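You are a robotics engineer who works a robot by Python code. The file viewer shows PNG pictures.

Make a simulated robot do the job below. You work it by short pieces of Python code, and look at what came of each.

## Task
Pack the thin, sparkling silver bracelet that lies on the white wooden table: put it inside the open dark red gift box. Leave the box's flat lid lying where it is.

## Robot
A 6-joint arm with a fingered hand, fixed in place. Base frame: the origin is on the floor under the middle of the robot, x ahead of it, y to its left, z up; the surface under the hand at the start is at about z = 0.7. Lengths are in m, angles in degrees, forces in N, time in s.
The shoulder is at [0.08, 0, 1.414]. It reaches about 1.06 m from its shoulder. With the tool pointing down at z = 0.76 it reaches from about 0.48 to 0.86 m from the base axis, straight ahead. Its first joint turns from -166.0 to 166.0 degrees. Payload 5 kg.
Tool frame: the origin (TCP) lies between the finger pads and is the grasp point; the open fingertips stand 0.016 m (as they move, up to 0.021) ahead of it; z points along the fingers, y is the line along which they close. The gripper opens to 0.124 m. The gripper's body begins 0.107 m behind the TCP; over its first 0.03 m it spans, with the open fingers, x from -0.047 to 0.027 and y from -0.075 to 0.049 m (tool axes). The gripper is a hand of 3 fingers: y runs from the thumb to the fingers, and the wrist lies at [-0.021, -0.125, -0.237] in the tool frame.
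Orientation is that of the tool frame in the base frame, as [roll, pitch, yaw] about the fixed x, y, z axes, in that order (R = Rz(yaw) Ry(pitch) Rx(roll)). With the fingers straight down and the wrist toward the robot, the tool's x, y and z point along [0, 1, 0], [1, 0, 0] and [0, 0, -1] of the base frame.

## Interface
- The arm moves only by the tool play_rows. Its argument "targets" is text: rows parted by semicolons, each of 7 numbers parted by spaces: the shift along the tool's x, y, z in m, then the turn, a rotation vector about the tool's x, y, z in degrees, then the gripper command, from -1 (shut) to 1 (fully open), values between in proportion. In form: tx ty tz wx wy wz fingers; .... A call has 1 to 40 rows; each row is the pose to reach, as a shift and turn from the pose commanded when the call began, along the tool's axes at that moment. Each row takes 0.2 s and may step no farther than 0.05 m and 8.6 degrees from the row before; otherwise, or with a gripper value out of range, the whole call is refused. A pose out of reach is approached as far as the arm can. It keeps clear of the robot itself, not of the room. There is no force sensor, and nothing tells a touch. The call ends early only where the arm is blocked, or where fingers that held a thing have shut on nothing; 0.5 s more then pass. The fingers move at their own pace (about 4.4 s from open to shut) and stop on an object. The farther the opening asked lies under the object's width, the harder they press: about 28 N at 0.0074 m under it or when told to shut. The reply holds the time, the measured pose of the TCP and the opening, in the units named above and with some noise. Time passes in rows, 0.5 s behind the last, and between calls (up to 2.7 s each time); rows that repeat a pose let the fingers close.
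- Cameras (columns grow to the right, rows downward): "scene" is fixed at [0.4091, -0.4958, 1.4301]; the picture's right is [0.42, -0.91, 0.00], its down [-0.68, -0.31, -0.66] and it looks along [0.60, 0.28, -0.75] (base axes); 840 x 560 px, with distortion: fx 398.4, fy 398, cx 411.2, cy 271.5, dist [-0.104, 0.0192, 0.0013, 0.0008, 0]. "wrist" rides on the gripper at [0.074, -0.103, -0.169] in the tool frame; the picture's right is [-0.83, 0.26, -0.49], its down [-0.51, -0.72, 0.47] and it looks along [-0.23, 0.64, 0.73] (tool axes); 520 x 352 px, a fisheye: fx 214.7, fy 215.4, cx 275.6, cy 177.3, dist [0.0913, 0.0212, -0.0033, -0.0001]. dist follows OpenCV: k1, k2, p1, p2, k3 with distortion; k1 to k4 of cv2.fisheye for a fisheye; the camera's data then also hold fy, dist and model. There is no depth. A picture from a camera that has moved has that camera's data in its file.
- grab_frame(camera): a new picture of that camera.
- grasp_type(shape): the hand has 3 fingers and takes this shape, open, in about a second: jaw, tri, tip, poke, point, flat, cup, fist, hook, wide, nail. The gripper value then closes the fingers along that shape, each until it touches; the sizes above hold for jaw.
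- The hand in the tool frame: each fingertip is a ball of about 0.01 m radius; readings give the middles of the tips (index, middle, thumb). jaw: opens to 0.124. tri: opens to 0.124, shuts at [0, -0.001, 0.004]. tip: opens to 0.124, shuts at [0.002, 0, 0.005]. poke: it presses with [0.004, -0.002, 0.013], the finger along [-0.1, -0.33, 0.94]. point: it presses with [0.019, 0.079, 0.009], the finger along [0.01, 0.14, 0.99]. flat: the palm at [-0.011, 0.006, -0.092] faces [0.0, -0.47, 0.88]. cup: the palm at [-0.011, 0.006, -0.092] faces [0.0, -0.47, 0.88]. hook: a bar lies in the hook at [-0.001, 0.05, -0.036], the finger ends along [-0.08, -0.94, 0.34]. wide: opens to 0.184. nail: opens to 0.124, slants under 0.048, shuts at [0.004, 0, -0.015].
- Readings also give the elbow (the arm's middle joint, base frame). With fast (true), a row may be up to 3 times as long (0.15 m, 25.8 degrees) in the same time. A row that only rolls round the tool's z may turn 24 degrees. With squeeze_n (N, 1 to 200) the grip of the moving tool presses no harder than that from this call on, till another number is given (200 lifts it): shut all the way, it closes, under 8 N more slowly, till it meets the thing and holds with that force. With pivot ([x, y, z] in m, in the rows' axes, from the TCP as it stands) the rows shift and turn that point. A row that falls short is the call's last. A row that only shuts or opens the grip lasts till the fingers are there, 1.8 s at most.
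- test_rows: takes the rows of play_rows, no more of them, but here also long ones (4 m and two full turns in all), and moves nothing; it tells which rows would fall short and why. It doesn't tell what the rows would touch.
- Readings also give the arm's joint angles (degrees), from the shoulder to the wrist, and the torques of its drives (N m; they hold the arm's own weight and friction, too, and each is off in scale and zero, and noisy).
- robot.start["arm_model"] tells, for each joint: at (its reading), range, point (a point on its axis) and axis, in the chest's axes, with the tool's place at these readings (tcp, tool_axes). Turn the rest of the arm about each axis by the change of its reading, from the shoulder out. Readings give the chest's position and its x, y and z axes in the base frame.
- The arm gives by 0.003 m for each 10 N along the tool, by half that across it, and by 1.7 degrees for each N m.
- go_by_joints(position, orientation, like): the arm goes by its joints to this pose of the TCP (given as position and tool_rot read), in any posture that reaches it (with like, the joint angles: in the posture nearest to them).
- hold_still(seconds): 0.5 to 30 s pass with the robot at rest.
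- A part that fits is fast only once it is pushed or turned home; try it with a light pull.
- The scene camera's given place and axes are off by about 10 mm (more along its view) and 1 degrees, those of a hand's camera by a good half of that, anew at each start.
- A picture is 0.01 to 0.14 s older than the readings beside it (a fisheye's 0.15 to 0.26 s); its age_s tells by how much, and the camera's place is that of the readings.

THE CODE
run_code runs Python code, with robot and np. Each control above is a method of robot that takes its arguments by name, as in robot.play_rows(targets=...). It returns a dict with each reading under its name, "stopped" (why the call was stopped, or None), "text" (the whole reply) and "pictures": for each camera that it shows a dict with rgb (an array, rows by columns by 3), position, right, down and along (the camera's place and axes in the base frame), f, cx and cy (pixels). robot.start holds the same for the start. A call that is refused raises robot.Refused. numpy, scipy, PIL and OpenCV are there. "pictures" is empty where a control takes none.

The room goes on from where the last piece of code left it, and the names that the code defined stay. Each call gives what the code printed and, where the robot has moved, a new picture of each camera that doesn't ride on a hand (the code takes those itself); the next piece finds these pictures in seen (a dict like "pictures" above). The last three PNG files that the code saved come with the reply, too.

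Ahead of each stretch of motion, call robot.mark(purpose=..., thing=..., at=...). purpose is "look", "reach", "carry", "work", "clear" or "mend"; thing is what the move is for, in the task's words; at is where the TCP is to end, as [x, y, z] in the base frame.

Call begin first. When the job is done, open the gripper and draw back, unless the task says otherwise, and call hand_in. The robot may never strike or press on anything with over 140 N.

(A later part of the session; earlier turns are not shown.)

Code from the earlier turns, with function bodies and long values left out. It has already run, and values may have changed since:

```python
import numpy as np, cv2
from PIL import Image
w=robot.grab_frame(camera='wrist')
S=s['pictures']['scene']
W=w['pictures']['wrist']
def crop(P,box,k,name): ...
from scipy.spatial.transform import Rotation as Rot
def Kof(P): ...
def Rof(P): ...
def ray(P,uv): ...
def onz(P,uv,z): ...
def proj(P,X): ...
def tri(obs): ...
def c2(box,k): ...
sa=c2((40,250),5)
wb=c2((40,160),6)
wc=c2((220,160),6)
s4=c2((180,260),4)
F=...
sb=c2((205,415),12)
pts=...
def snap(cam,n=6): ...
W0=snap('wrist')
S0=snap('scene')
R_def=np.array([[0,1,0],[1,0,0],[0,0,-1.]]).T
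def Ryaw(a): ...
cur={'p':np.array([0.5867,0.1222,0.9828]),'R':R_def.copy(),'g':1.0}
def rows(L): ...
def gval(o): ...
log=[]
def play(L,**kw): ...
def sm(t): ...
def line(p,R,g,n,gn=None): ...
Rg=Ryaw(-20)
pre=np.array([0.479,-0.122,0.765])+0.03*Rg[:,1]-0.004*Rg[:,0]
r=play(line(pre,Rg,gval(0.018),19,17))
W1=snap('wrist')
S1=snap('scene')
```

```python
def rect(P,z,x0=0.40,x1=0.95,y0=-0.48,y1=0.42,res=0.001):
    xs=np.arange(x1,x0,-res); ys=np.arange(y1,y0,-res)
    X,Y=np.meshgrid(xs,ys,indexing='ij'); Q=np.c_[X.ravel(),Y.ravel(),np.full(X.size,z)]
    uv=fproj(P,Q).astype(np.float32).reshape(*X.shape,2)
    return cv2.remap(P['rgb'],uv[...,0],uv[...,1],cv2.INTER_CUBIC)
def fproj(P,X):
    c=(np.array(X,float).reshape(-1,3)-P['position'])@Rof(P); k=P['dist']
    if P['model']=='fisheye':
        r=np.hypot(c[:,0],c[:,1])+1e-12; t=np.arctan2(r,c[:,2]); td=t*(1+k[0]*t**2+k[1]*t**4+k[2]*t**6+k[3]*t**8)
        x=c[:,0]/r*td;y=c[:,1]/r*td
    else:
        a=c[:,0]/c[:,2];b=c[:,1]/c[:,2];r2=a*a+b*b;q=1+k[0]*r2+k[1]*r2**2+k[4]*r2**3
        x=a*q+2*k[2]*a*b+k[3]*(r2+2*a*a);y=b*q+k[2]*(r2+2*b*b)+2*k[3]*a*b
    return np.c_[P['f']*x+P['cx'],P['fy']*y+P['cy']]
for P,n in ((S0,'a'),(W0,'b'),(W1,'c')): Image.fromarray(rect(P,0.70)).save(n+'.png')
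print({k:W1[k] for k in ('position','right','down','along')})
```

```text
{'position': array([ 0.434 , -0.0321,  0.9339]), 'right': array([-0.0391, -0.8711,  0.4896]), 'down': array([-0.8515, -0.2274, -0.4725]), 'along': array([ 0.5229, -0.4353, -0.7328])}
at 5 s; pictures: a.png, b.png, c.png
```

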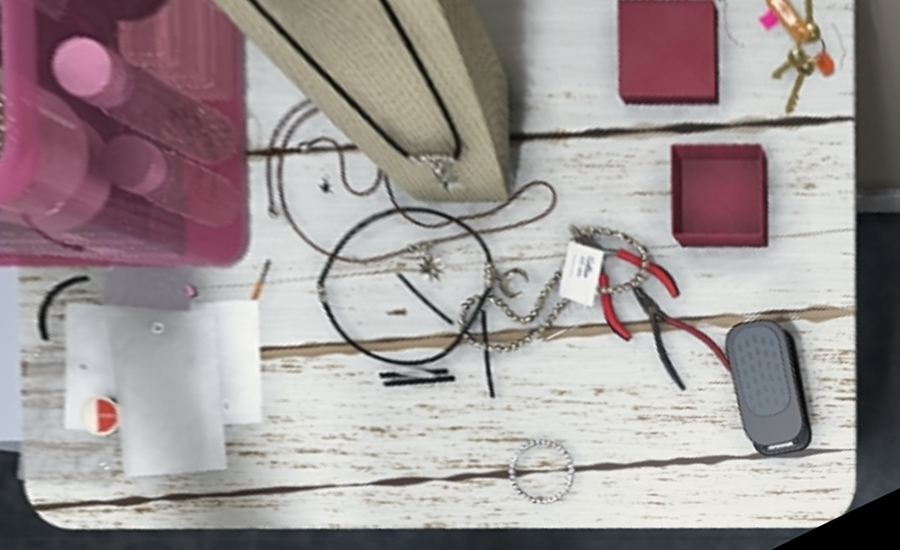

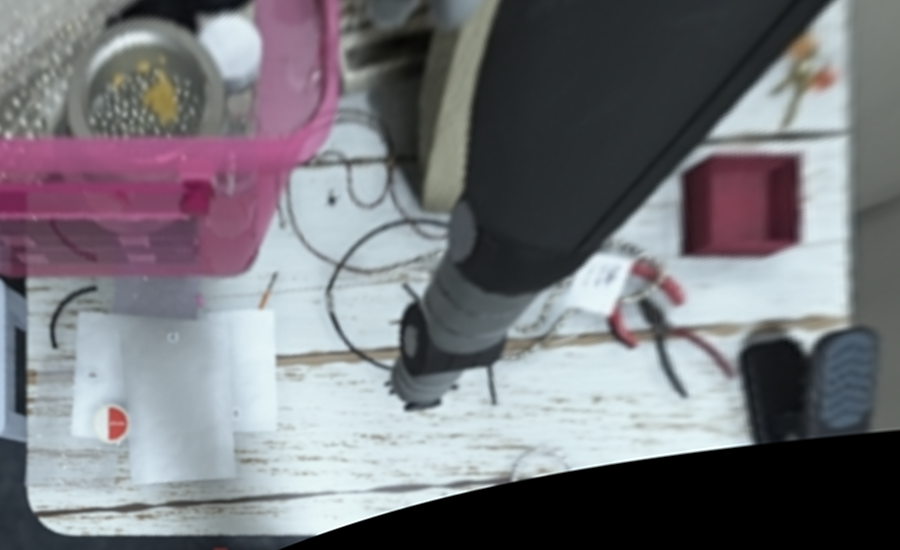

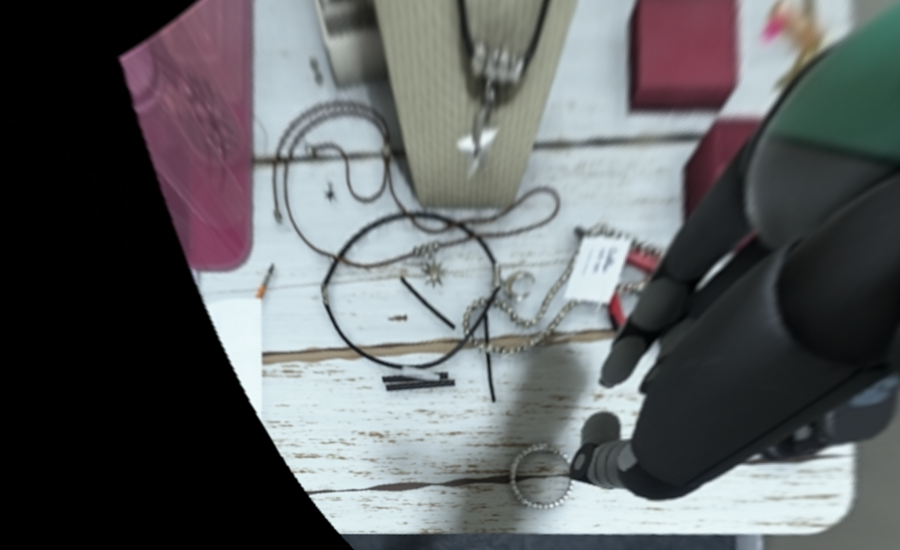

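```python
from scipy.optimize import least_squares
def hp(im,s1=1.2,s2=7):
    g=np.log(cv2.cvtColor(im,cv2.COLOR_RGB2GRAY).astype(np.float32)+10)
    return cv2.GaussianBlur(g,(0,0),s1)-cv2.GaussianBlur(g,(0,0),s2)
def match(A,B,r,c,h=16,sr=18):
    if r-h-sr<0 or c-h-sr<0 or r+h+sr+1>A.shape[0] or c+h+sr+1>A.shape[1]: return None
    T=A[r-h:r+h+1,c-h:c+h+1]; M=cv2.matchTemplate(B[r-h-sr:r+h+sr+1,c-h-sr:c+h+sr+1],T,cv2.TM_CCOEFF_NORMED)
    i,j=np.unravel_index(M.argmax(),M.shape)
    if i in(0,2*sr) or j in (0,2*sr): return None
    ci=M[i-1,j]-2*M[i,j]+M[i+1,j]; cj=M[i,j-1]-2*M[i,j]+M[i,j+1]
    if ci>-1e-4 or cj>-1e-4: return None
    return i-sr+.5*(M[i-1,j]-M[i+1,j])/ci, j-sr+.5*(M[i,j-1]-M[i,j+1])/cj, M[i,j], -ci,-cj
def adj(P,d):
    Q=dict(P); R=Rof(P); U,_,Vt=np.linalg.svd(R); R=U@Vt
    Q['position']=np.array(P['position'])+R@d[:3]; R2=R@Rot.from_rotvec(d[3:6]).as_matrix()
    Q['right'],Q['down'],Q['along']=R2.T; return Q
def rc2X(r,c,z): return np.array([0.95-r*.001,0.42-c*.001,z])
# table-only patch centres in the first flattened scene picture
cand=[]
for r in range(380,512,16):
    for c in range(50,840,20):
        if c<285 and r<497: continue
        if 360<c<520 and r<418: continue
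        if c>655 and r<410: continue
        if c>712 and r<475: continue
        if np.hypot(r-470,c-541)<55: continue
        cand.append((r,c,0,.0003))
cand+= [(312,397,0,.001),(350,295,0,.0003),(365,590,0,.0003),(365,620,0,.0003),(290,760,0,.0003),(290,820,0,.0003),(140,560,0,.0003),(135,820,0,.0003),(200,600,0,.0003),(230,820,0,.0003)]
cand+= [(r,c,.0015,.001) for r,c in [(185,326),(260,335),(275,265),(395,492),(185,545),(265,428),(275,400),(185,360),(205,278),(335,45),(282,75),(125,290),(225,370)]]
candS=[(fproj(S0,rc2X(r,c,.70))[0],h,sh) for r,c,h,sh in cand]
def gather(views,Sadj,Vadj,z,sr,thr=.72):
    A=hp(rect(Sadj,z,x0=.36)); obs=[]
    Bs=[hp(rect(V,z,x0=.36)) for V in Vadj]
    for uv,h,sh in candS:
        X=onz(Sadj,uv,z); r=int(round((.95-X[0])*1000)); c=int(round((.42-X[1])*1000)); o=[]
        for i,B in enumerate(Bs):
            m=match(A,B,r,c,sr=sr)
            if m and m[2]>thr and m[4]>.02: o.append((i,fproj(Vadj[i],rc2X(r+m[0],c+m[1],z))[0]))
        if o: obs.append((fproj(Sadj,rc2X(r,c,z))[0],h,sh,o))
    return obs
def solve(views,obs,extra=None):
    n=len(views); uvS=np.array([o[0] for o in obs]); h0=np.array([o[1] for o in obs]); sh=np.array([o[2] for o in obs])
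    idx=[[k for k,o in enumerate(obs) for i,_ in o[3] if i==v] for v in range(n)]
    uvs=[np.array([u for o in obs for i,u in o[3] if i==v]) for v in range(n)]
    def unpack(x):
        Sa=adj(S0,x[0:6]); Va=[adj(V,x[6:12]+x[13+6*i:19+6*i]) for i,V in enumerate(views)]; return Sa,Va,x[12]
    def f(x):
        Sa,Va,z=unpack(x); X=onz(Sa,uvS,z+h0); res=[]
        for v in range(n):
            if len(idx[v]): res.append(((fproj(Va[v],X[idx[v]])-uvs[v])/.35).ravel())
        res+=[x[0:3]/np.array([.008,.008,.014]),x[3:6]/np.radians(.8),x[6:9]/.004,x[9:12]/np.radians(.5),[(z-.7)/.02]]
        for i in range(n): res+=[x[13+6*i:16+6*i]/.0004,x[16+6*i:19+6*i]/np.radians(.08)]
        if extra: res.append(extra(Sa,Va,z))
        return np.concatenate(res)
    x0=np.zeros(13+6*n);x0[12]=.7
    s=least_squares(f,x0,loss='soft_l1',x_scale=.001); s=least_squares(f,s.x,loss='cauchy',f_scale=2,x_scale=.001)
    sd=np.sqrt(np.diag(np.linalg.inv(s.jac.T@s.jac)))
    print('n',[len(i) for i in idx],'med',np.median(abs(s.fun))*.35); print(s.x[:13]);print(sd[:13])
    return (*unpack(s.x),s.x)
views=[W0,W1]
obs=gather(views,S0,views,.70,18); Sa,Va,zt,xx=solve(views,obs)
obs=gather(views,Sa,Va,zt,4); Sa,Va,zt,xx=solve(views,obs)
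def tips(rd):
    R=Rot.from_euler('xyz',rd['tool_rot'],degrees=True).as_matrix(); return np.array(rd['position'])+np.array(rd['fingertips'])@R.T
T1=tips(log[0][1]); print(T1)
for P in (W1,Va[1]): print((fproj(P,T1)+.5-[200,160])*7)
Image.fromarray(np.hstack([rect(P,zt+.002,.425,.525,-.17,-.07,.0002) for P in (Sa,Va[1])])).save('a.png')
```

```text
n [69, 56] med 0.07477759694285169
[-0.0056 -0.0109  0.0094 -0.0271 -0.0003  0.0051  0.0008  0.0025  0.0002
  0.0015  0.0045  0.0009  0.7032]
[0.0034 0.0051 0.0045 0.0016 0.0041 0.004  0.0033 0.0034 0.0034 0.0028
 0.0034 0.0041 0.004 ]
n [65, 56] med 0.05882431171147573
[-0.0057 -0.0096  0.0102 -0.0264 -0.0011  0.0057  0.0008  0.0026  0.0001
  0.0011  0.0041  0.0008  0.7035]
[0.0034 0.005  0.0045 0.0017 0.0041 0.004  0.0033 0.0034 0.0034 0.0028
 0.0034 0.0041 0.004 ]
[[ 0.5238 -0.1367  0.7788]
 [ 0.498  -0.1465  0.8216]
 [ 0.4886 -0.1261  0.7807]]
[[617.8056 274.8155]
 [907.5001 343.7675]
 [571.5616 510.4451]]
[[607.4276 257.2658]
 [896.5612 321.8578]
 [560.742  491.301 ]]
at 5 s; pictures: a.png
```

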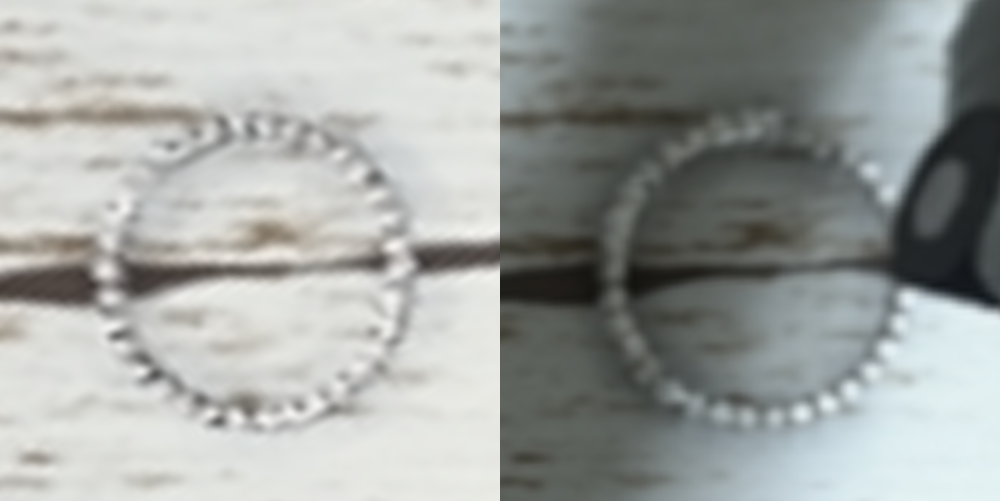

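```python
T0=tips(robot.start)
def panel(P,c,h=20,k=12,gam=.7,marks=(),circ=()):
    x0,y0=int(round(c[0]))-h,int(round(c[1]))-h
    im=np.array(Image.fromarray(P['rgb']).crop((x0,y0,x0+2*h,y0+2*h)).resize((2*h*k,2*h*k),Image.BICUBIC))
    im=(255*(im/255.)**gam).astype(np.uint8)
    for m in marks: cv2.circle(im,(int((m[0]+.5-x0)*k),int((m[1]+.5-y0)*k)),2,(255,0,0),-1)
    cv2.putText(im,f'{x0},{y0}',(4,16),0,.55,(255,255,0),2)
    return im
def sil(P,X,r,n=36):
    d=X-P['position']; D=np.linalg.norm(d); d=d/D; a=np.cross(d,[0,0,1.]);a/=np.linalg.norm(a);b=np.cross(d,a)
    t=np.linspace(0,2*np.pi,n,endpoint=False); return fproj(P,X+r*(np.outer(np.cos(t),a)+np.outer(np.sin(t),b)))
rad=[.0087,.0087,.0103]
def showtips(items,name):
    ims=[panel(P,fproj(P,T[i])[0],marks=sil(P,T[i],rad[i])) for P,T,i in items]
    while len(ims)%3: ims.append(ims[0]*0)
    Image.fromarray(np.vstack([np.hstack(ims[i:i+3]) for i in range(0,len(ims),3)])).save(name)
showtips([(Va[0],T0,1),(Va[0],T0,2),(Va[1],T1,0),(Va[1],T1,2),(Sa,T0,1),(Sa,T0,2)],'a.png')
```

```text
at 5 s; pictures: a.png
```

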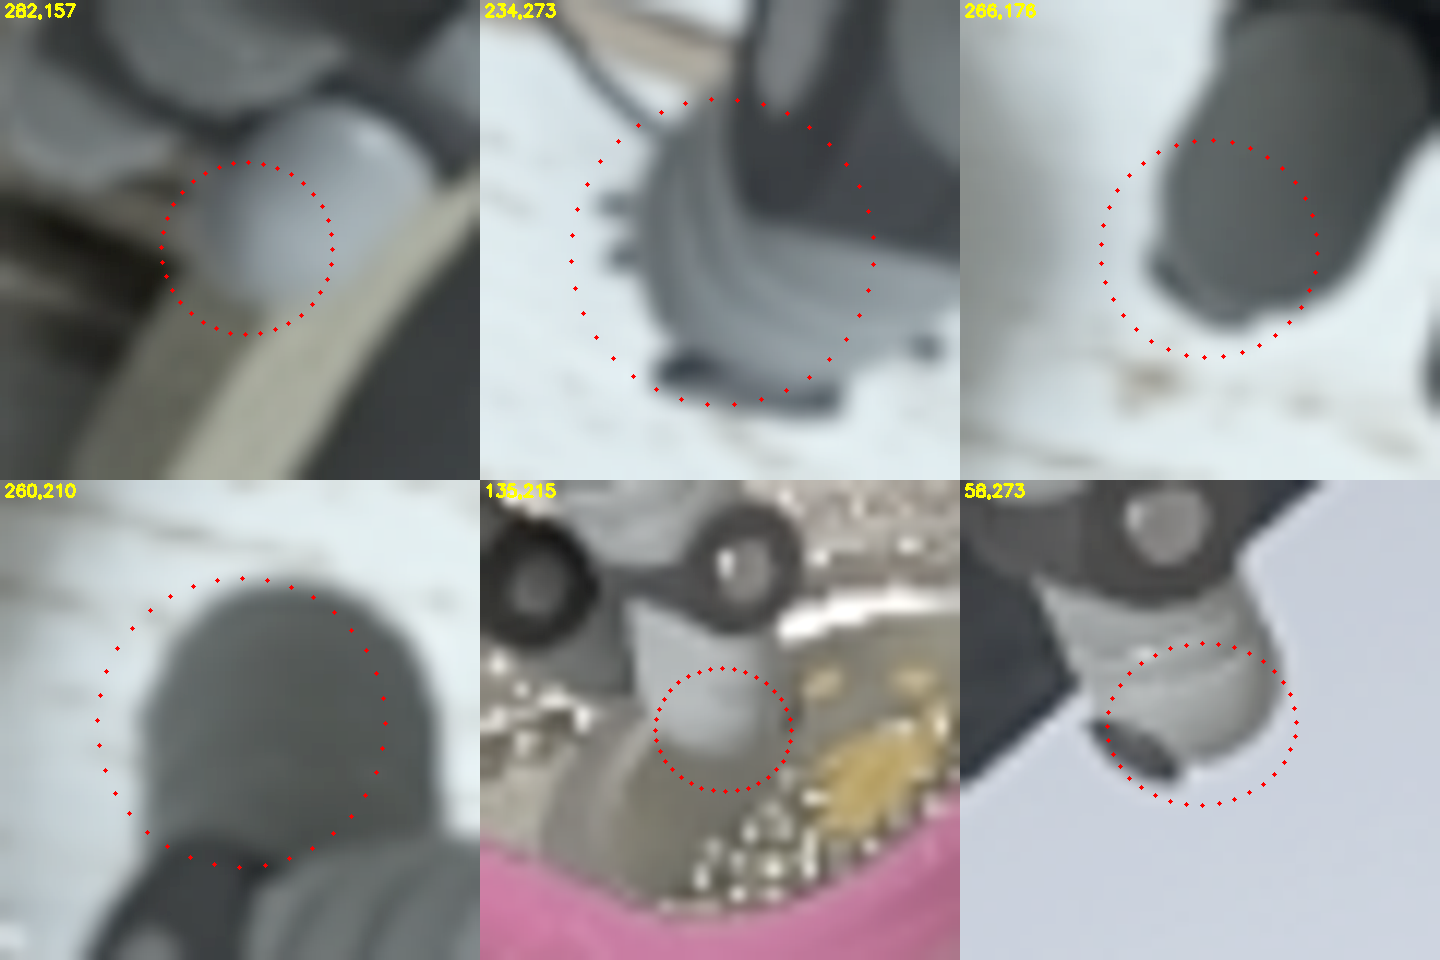

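```python
tipobs=[(0,T0[1],(305.1,175.0),1.0),(0,T0[2],(259.5,292.9),.8),(1,T1[0],(291.3,192.6),.5),(1,T1[2],(283.75,230.0),.4),(-1,T0[1],(153.3,232.4),.6),(-1,T0[2],(74.4,289.4),.6)]
def extra(Sa,Va,z): return np.concatenate([(fproj(Sa if v<0 else Va[v],X)[0]-uv)/s for v,X,uv,s in tipobs])
Sa,Va,zt,xx=solve(views,obs,extra); print(extra(Sa,Va,zt))
showtips([(Va[0],T0,1),(Va[0],T0,2),(Va[1],T1,0),(Va[1],T1,2),(Sa,T0,1),(Sa,T0,2)],'a.png')
Image.fromarray(np.hstack([rect(P,zt+.002,.425,.525,-.17,-.07,.0002) for P in (Sa,Va[1])])).save('b.png')
s10=c2((350,320),10)
top=[s10(360,168),s10(740,318),s10(563,688),s10(160,515)]; bot=[s10(172,582),s10(562,750)]
B=onz(Sa,bot,zt); print(B)
for h in (.022,.026,.03): print(h,onz(Sa,top,zt+h))
```

```text
n [65, 56] med 0.06523071659628954
[-0.0054 -0.0047  0.0161 -0.0262 -0.002   0.0051 -0.003   0.0061  0.0053
  0.0013  0.0034  0.      0.6961]
[0.0016 0.0016 0.0019 0.0015 0.0025 0.0022 0.0007 0.0006 0.0009 0.0017
 0.0023 0.0024 0.0011]
[ 0.8748 -0.625  -1.991   0.1444 -1.3447  0.9499  1.2926 -7.0791 -0.5514
 -0.3477  0.8625  0.6606]
[[ 0.6905 -0.2605  0.6961]
 [ 0.6912 -0.3446  0.6961]]
0.022 [[ 0.7785 -0.2585  0.7181]
 [ 0.7792 -0.3426  0.7181]
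 [ 0.6941 -0.3438  0.7181]
 [ 0.6936 -0.2586  0.7181]]
0.026 [[ 0.7764 -0.2598  0.7221]
 [ 0.7771 -0.3434  0.7221]
 [ 0.6925 -0.3446  0.7221]
 [ 0.692  -0.2598  0.7221]]
0.03 [[ 0.7744 -0.2611  0.7261]
 [ 0.7751 -0.3442  0.7261]
 [ 0.691  -0.3454  0.7261]
 [ 0.6905 -0.2611  0.7261]]
at 5 s; pictures: a.png, b.png
```

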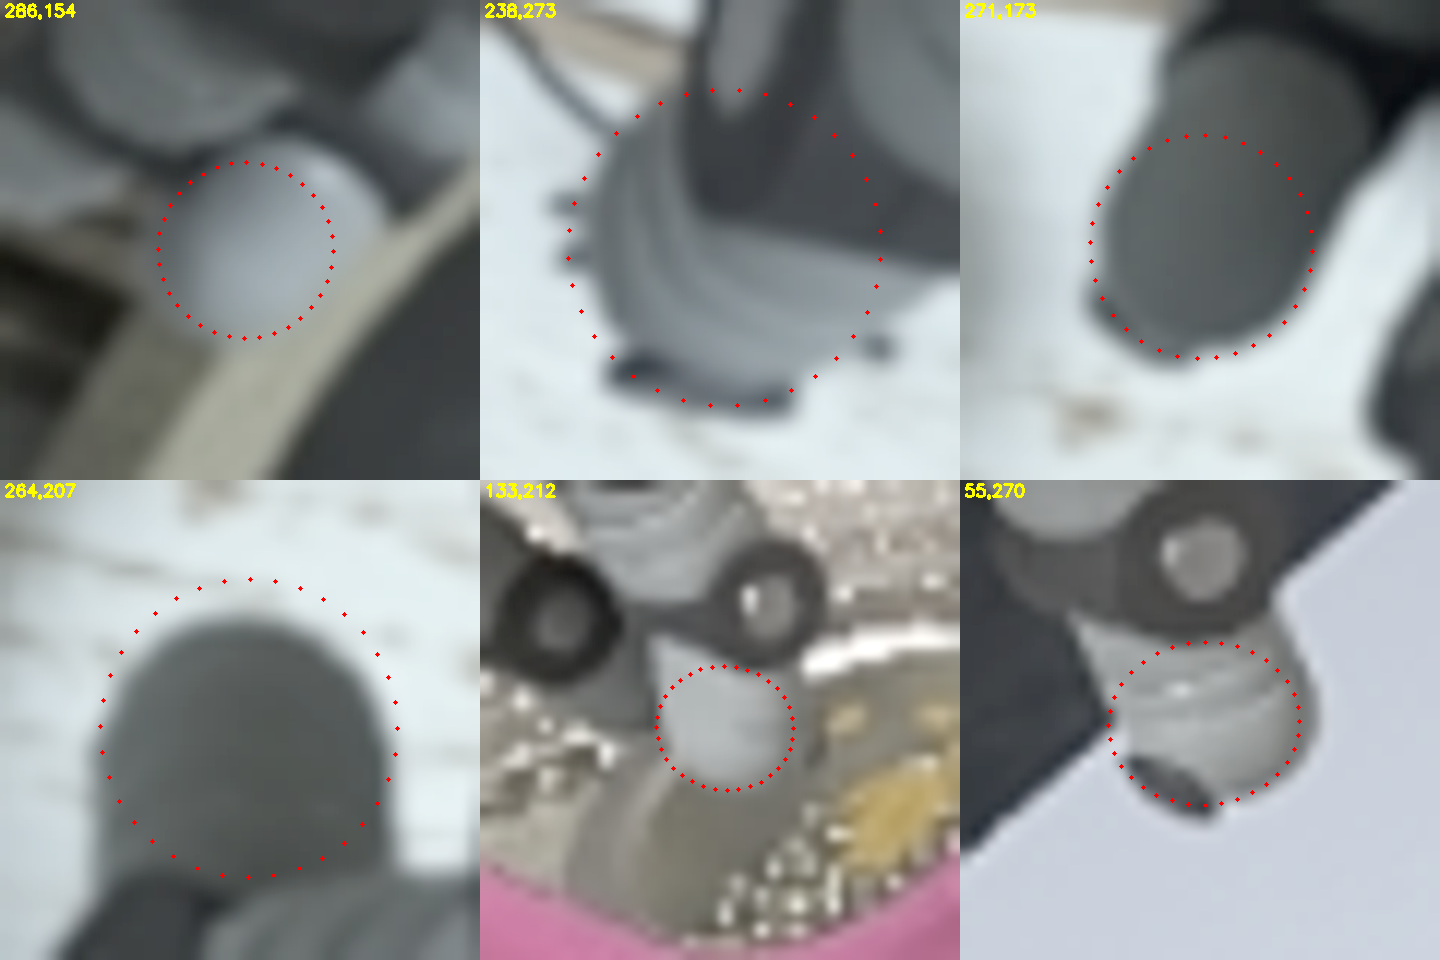

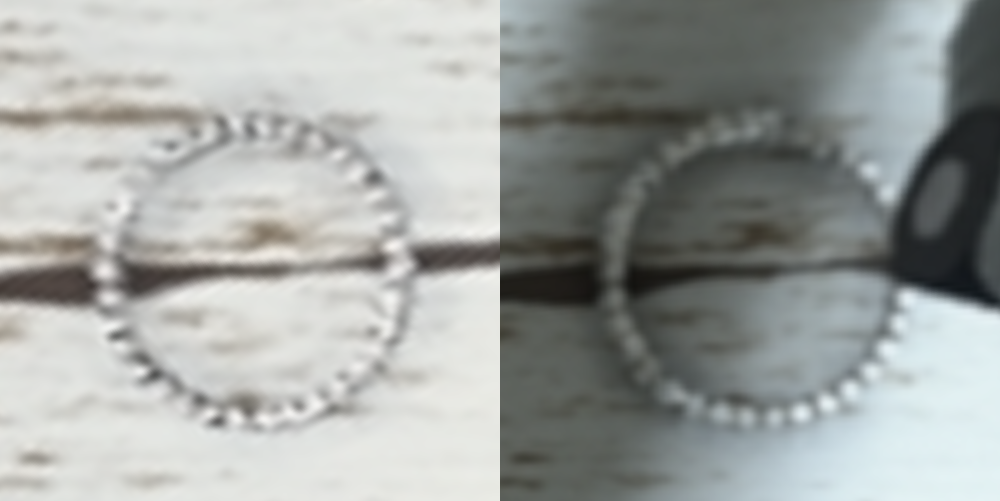

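```python
C=np.array([0.4708,-0.1211,0.0])
gp=C+0.029*Rg[:,1]-0.004*Rg[:,0]+0.0005*Rg[:,1]
robot.mark(purpose='reach',thing='silver bracelet',at=[float(gp[0]),float(gp[1]),0.693])
p0=cur['p'].copy(); tgt=gp+[0,0,0.700]; L=[]
n=8
for i in range(1,n+1):
    s=sm(i/n); sx=sm(min(1,i/(n-2)))
    L.append((np.r_[p0[:2]+(tgt-p0)[:2]*sx,p0[2]+(tgt-p0)[2]*s],Rg,gval(0.0148)))
r=play(L)
W2=snap('wrist'); S2=snap('scene')
crop(W2,(220,160,340,290),8,'a.png'); crop(S2,(200,380,300,480),10,'b.png')
```

```text
cmd [ 0.4972 -0.1349  0.7   ]
time_s: 7.2
position: [0.4976, -0.1357, 0.7003]
tool_rot: [-180.0, -0.2, 70.1]
opening: 0.0152
shape: nail
fingertips: [[0.0051, 0.017, -0.0145], [-0.0124, -0.0048, -0.0569], [0.0025, -0.0179, -0.0168]]
joint angles: [21.2, -12.5, 0.0, 98.9, 1.1, -49.4, -1.5]
joint torques: [2.0, 10.55, 0.9, 11.36, -0.03, 1.81, -0.05]
elbow: [0.0313, 0.0186, 0.999]
joints allow a turn about the tool's z of: [160.0, -170.0]
chest position: [-0.0004, 0.0005, 1.4138]
chest axes: [[1.0, -0.0002, 0.0], [0.0002, 1.0, 0.0], [0.0, 0.0, 1.0]]
at 7 s; pictures: scene, a.png, b.png
```

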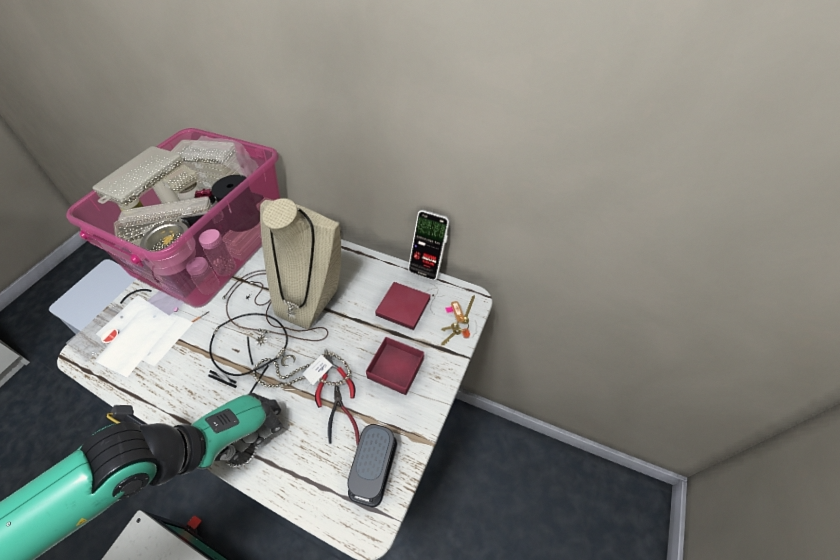

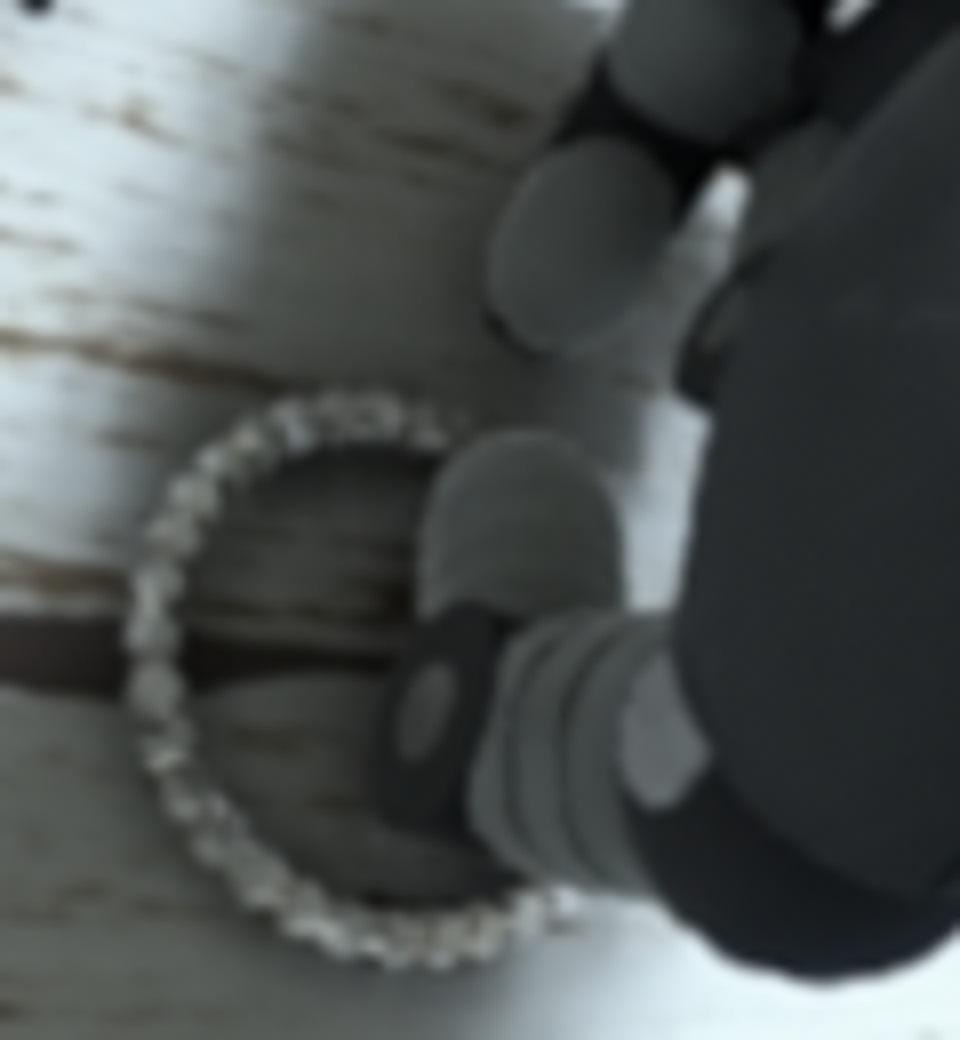

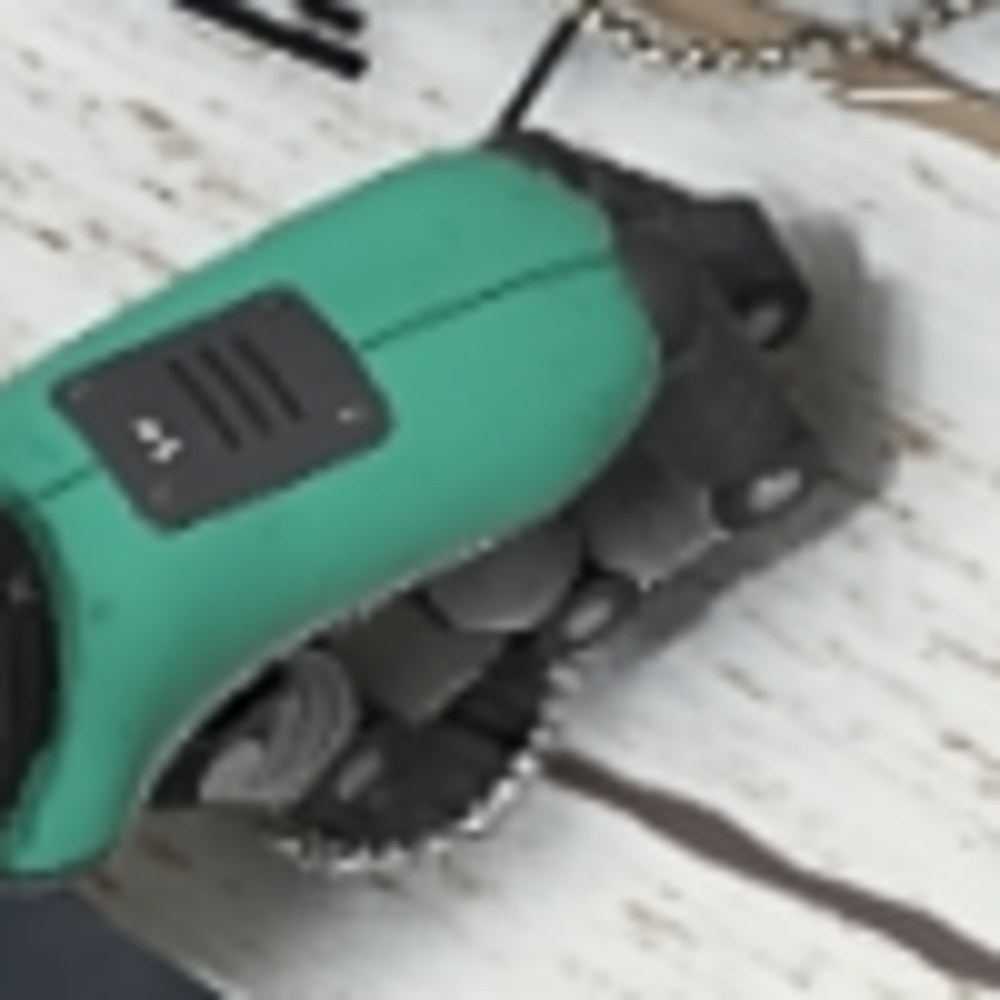

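```python
views=[W0,W1,W2]; Va=Va[:2]+[adj(W2,xx[6:12])]
obs=gather(views,Sa,Va,zt,5); Sa,Va,zt,xx=solve(views,obs,extra); print(xx[13:].reshape(-1,6))
T2=tips(log[1][1]); print(T2, np.linalg.norm(T2[:,:2]-C[:2],axis=1))
def over(P,box,k,name,sets,gam=.6):
    im=np.array(Image.fromarray(P['rgb']).crop(box).resize(((box[2]-box[0])*k,(box[3]-box[1])*k),Image.BICUBIC)); im=(255*(im/255.)**gam).astype(np.uint8)
    for uv,col in sets:
        for m in uv: cv2.circle(im,(int((m[0]+.5-box[0])*k),int((m[1]+.5-box[1])*k)),2,col,-1)
    Image.fromarray(im).save(name)
t=np.linspace(0,2*np.pi,48,endpoint=False)
ring=np.c_[C[0]+.029*np.cos(t),C[1]+.029*np.sin(t),np.full(48,zt+.002)]
P=Va[2]
over(P,(220,160,340,290),8,'a.png',[(fproj(P,ring),(0,255,0)),(sil(P,T2[0],rad[0]),(255,0,0)),(sil(P,T2[2],rad[2]),(255,0,0))])
im=np.hstack([rect(P,zt+.002,.425,.525,-.17,-.07,.0002) for P in (Va[1],Va[2])]); Image.fromarray((255*(im/255.)**.6).astype(np.uint8)).save('b.png')
```

```text
n [66, 55, 36] med 0.0779697983115284
[-0.0032 -0.006   0.0158 -0.0266 -0.0038  0.0029 -0.0025  0.0063  0.0049
  0.0026  0.0011 -0.0015  0.6949]
[0.0016 0.0015 0.0017 0.0013 0.0024 0.0021 0.0006 0.0005 0.0008 0.0015
 0.002  0.0022 0.001 ]
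[[-0.0001 -0.0001 -0.      0.0002  0.0008  0.0003]
 [-0.0001  0.0001  0.0014 -0.     -0.0003 -0.0008]
 [ 0.0002  0.0001 -0.0003 -0.0001 -0.0004  0.0003]]
[[ 0.5153 -0.1367  0.7148]
 [ 0.4888 -0.1459  0.7572]
 [ 0.4816 -0.1273  0.7171]] [0.0472 0.0307 0.0125]
at 7 s; pictures: a.png, b.png
```

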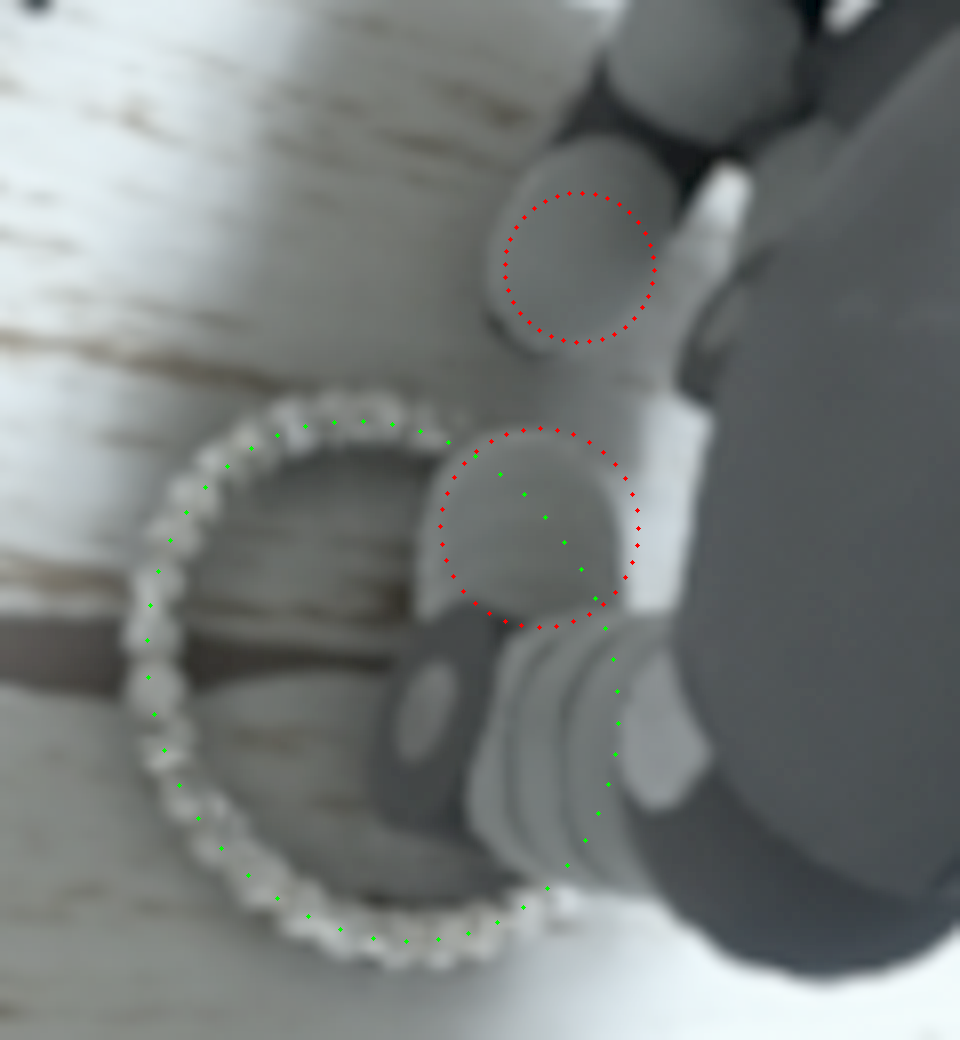

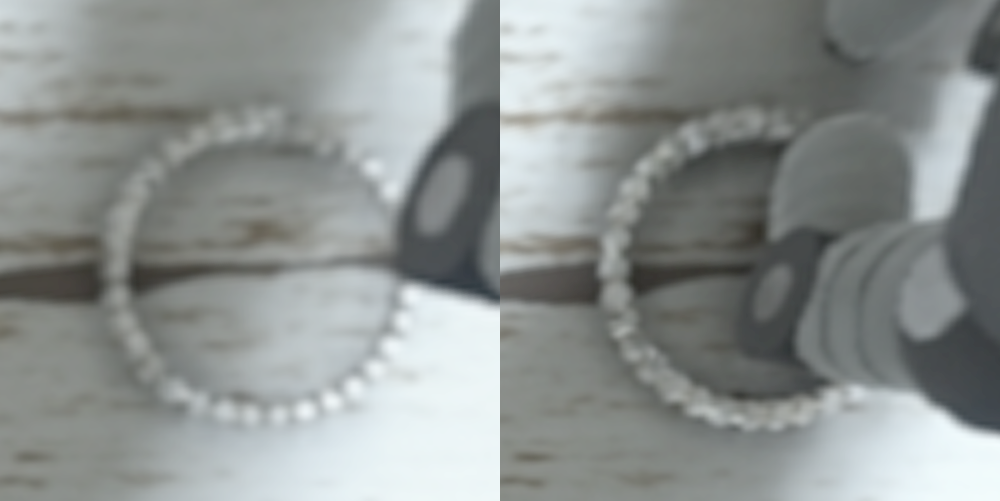

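```python
tgt=cur['p']-0.0005*Rg[:,1]; tgt[2]=0.6905
r=play(line(tgt,Rg,cur['g'],4))
W3=snap('wrist'); T3=tips(r); P=adj(W3,xx[6:12])
over(P,(220,160,340,290),8,'a.png',[(fproj(P,ring),(0,255,0)),(sil(P,T3[0],rad[0]),(255,0,0)),(sil(P,T3[2],rad[2]),(255,0,0))])
print(W2['position'],W3['position'])
```

```text
cmd [ 0.4967 -0.1348  0.6905]
time_s: 8.5
position: [0.4989, -0.1349, 0.6937]
tool_rot: [179.7, -0.2, 70.0]
opening: 0.0148
shape: nail
fingertips: [[0.0051, 0.017, -0.0145], [-0.0124, -0.0048, -0.0569], [0.0025, -0.0179, -0.0168]]
joint angles: [21.2, -12.4, 0.0, 97.8, 1.3, -48.1, -1.6]
joint torques: [1.93, 5.8, 1.12, 7.76, -0.16, 0.32, -0.3]
elbow: [0.0343, 0.018, 1.0004]
joints allow a turn about the tool's z of: [160.0, -170.0]
chest position: [-0.0006, 0.0005, 1.4138]
chest axes: [[1.0, -0.0002, 0.0002], [0.0002, 1.0, 0.0], [-0.0002, 0.0, 1.0]]
[ 0.4262 -0.0315  0.8678] [ 0.4254 -0.0311  0.8629]
at 8 s; pictures: scene, a.png
```

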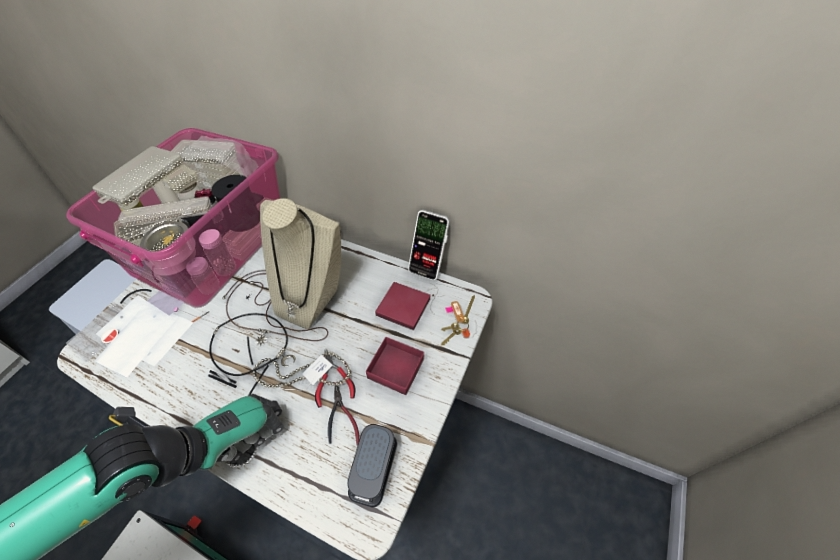

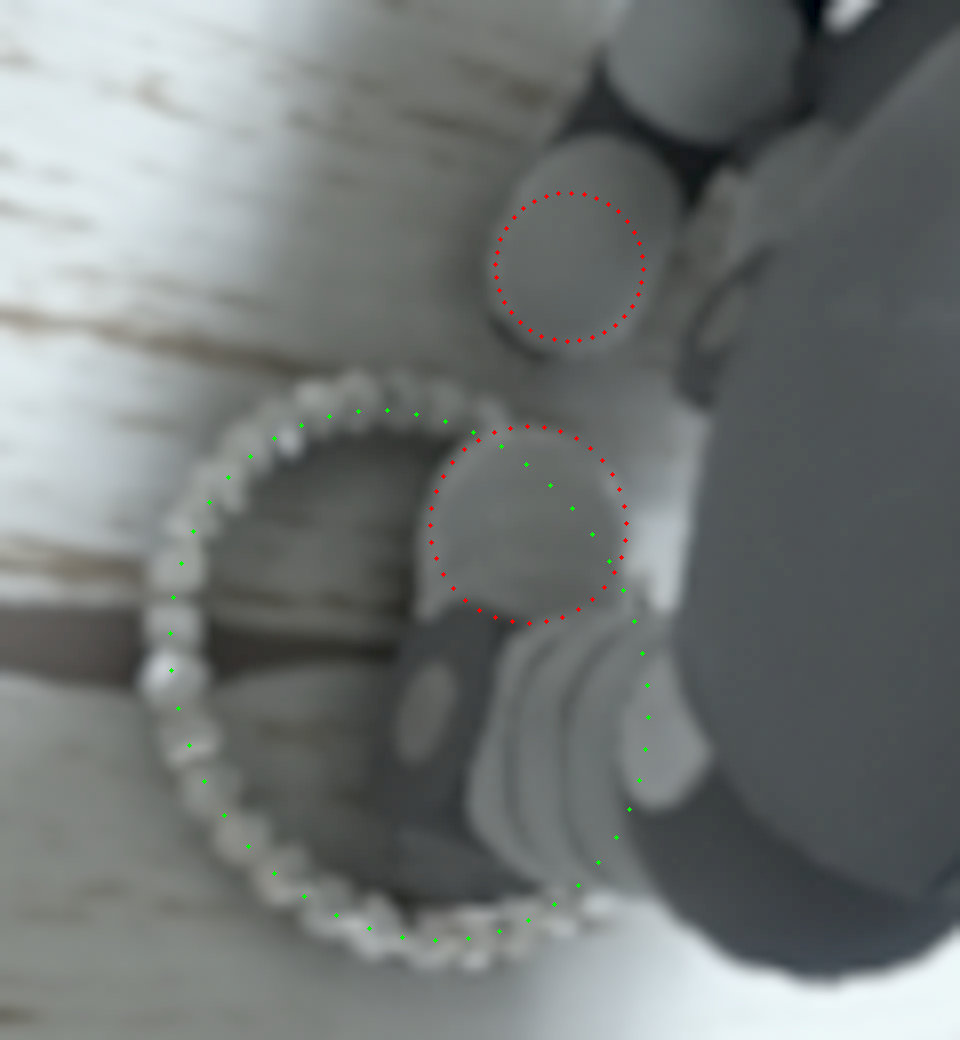

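```python
p=cur['p'].copy(); p[2]=0.692
r=play([(p,Rg,-1),(p,Rg,-1)],squeeze_n=5)
W4=snap('wrist'); T4=tips(r); P=adj(W4,xx[6:12])
over(P,(220,160,340,290),8,'a.png',[(fproj(P,ring),(0,255,0))])
```

```text
cmd [ 0.4967 -0.1348  0.692 ]
time_s: 9.4
position: [0.4991, -0.1357, 0.6954]
tool_rot: [179.7, -0.3, 69.9]
opening: 0.0001
shape: nail
fingertips: [[0.0058, 0.0086, -0.0144], [-0.0124, -0.0048, -0.0569], [0.0034, -0.0112, -0.0158]]
joint angles: [21.1, -12.4, 0.0, 97.9, 1.2, -48.3, -1.5]
joint torques: [0.85, 6.11, 0.95, 7.8, -0.18, -0.16, -0.23]
elbow: [0.0343, 0.018, 1.0004]
joints allow a turn about the tool's z of: [160.0, -170.0]
chest position: [-0.0005, 0.0005, 1.4138]
chest axes: [[1.0, -0.0002, 0.0001], [0.0002, 1.0, 0.0], [-0.0001, 0.0, 1.0]]
at 9 s; pictures: scene, a.png
```

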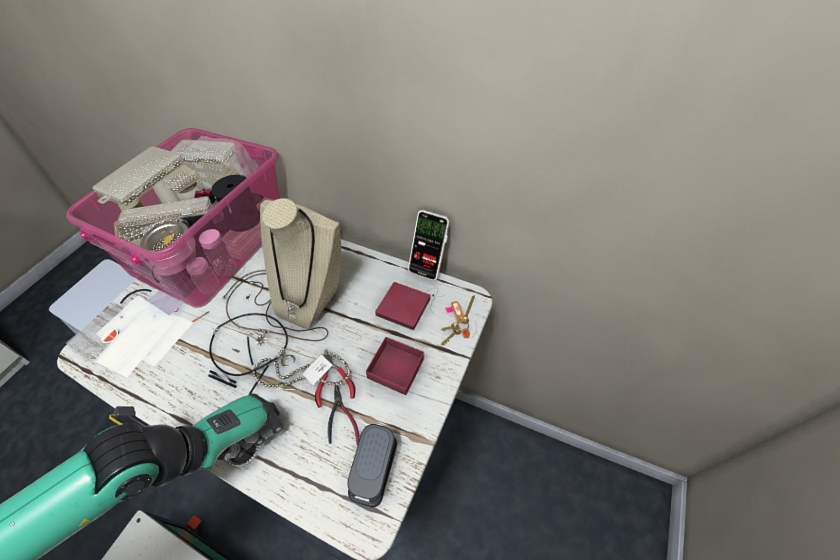

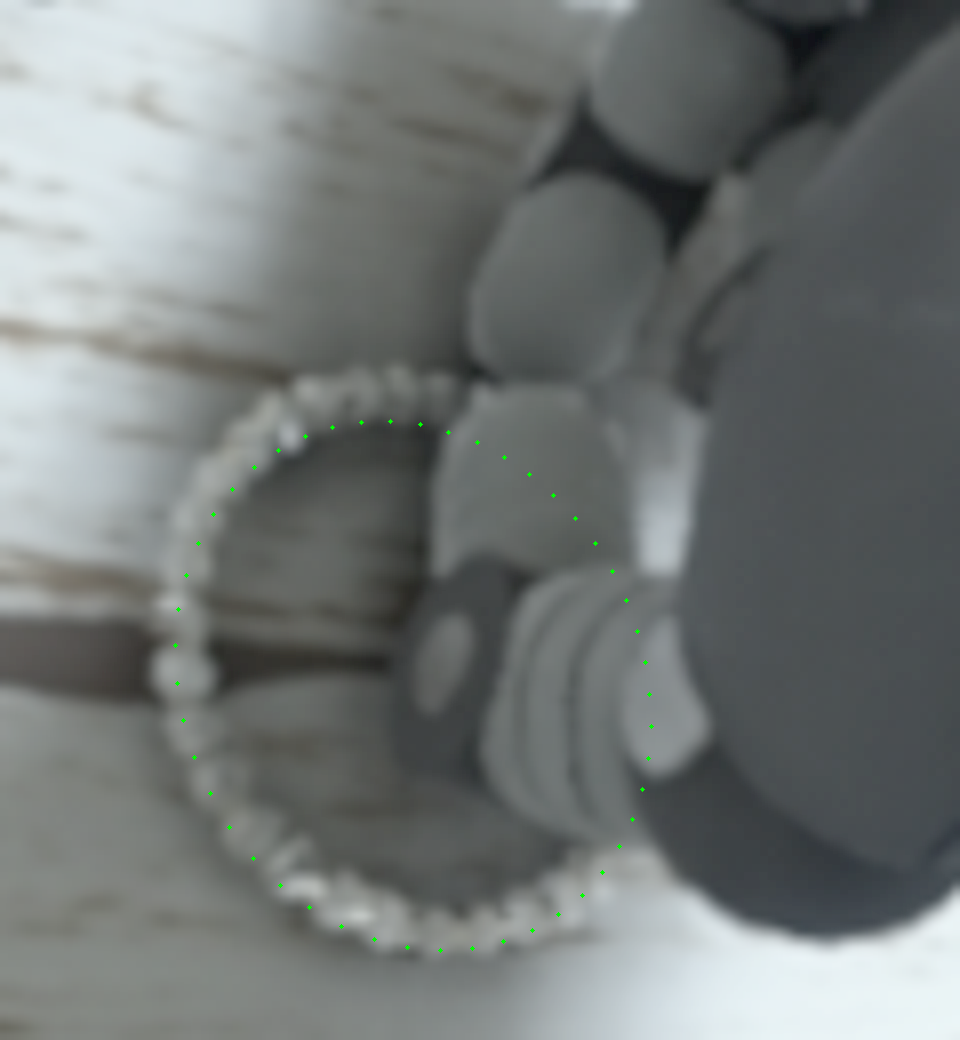

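```python
robot.mark(purpose='carry',thing='silver bracelet',at=[float(cur['p'][0]),float(cur['p'][1]),0.74])
p=cur['p'].copy()
r=play([(p+[0,0,0.008*i],Rg,-1) for i in range(1,7)])
W5=snap('wrist'); S5=snap('scene'); P=adj(W5,xx[6:12])
over(P,(200,160,340,310),7,'a.png',[(fproj(P,ring),(0,255,0))]); over(S5,(190,370,300,480),9,'b.png',[])
```

```text
cmd [ 0.4967 -0.1348  0.74  ]
time_s: 11.1
position: [0.4962, -0.1344, 0.7403]
tool_rot: [180.0, -0.2, 70.0]
opening: 0.0001
shape: nail
fingertips: [[0.0071, 0.0075, -0.0149], [-0.0124, -0.0028, -0.0684], [0.0022, -0.0107, -0.0167]]
joint angles: [21.2, -13.3, 0.0, 105.8, 1.1, -55.5, -1.5]
joint torques: [0.94, 11.21, 0.76, 11.4, -0.11, 1.92, -0.07]
elbow: [0.0258, 0.0203, 1.0012]
joints allow a turn about the tool's z of: [120.0, -130.0]
chest position: [-0.0004, 0.0005, 1.4138]
chest axes: [[1.0, -0.0002, 0.0], [0.0002, 1.0, 0.0], [0.0, 0.0, 1.0]]
at 11 s; pictures: scene, a.png, b.png
```

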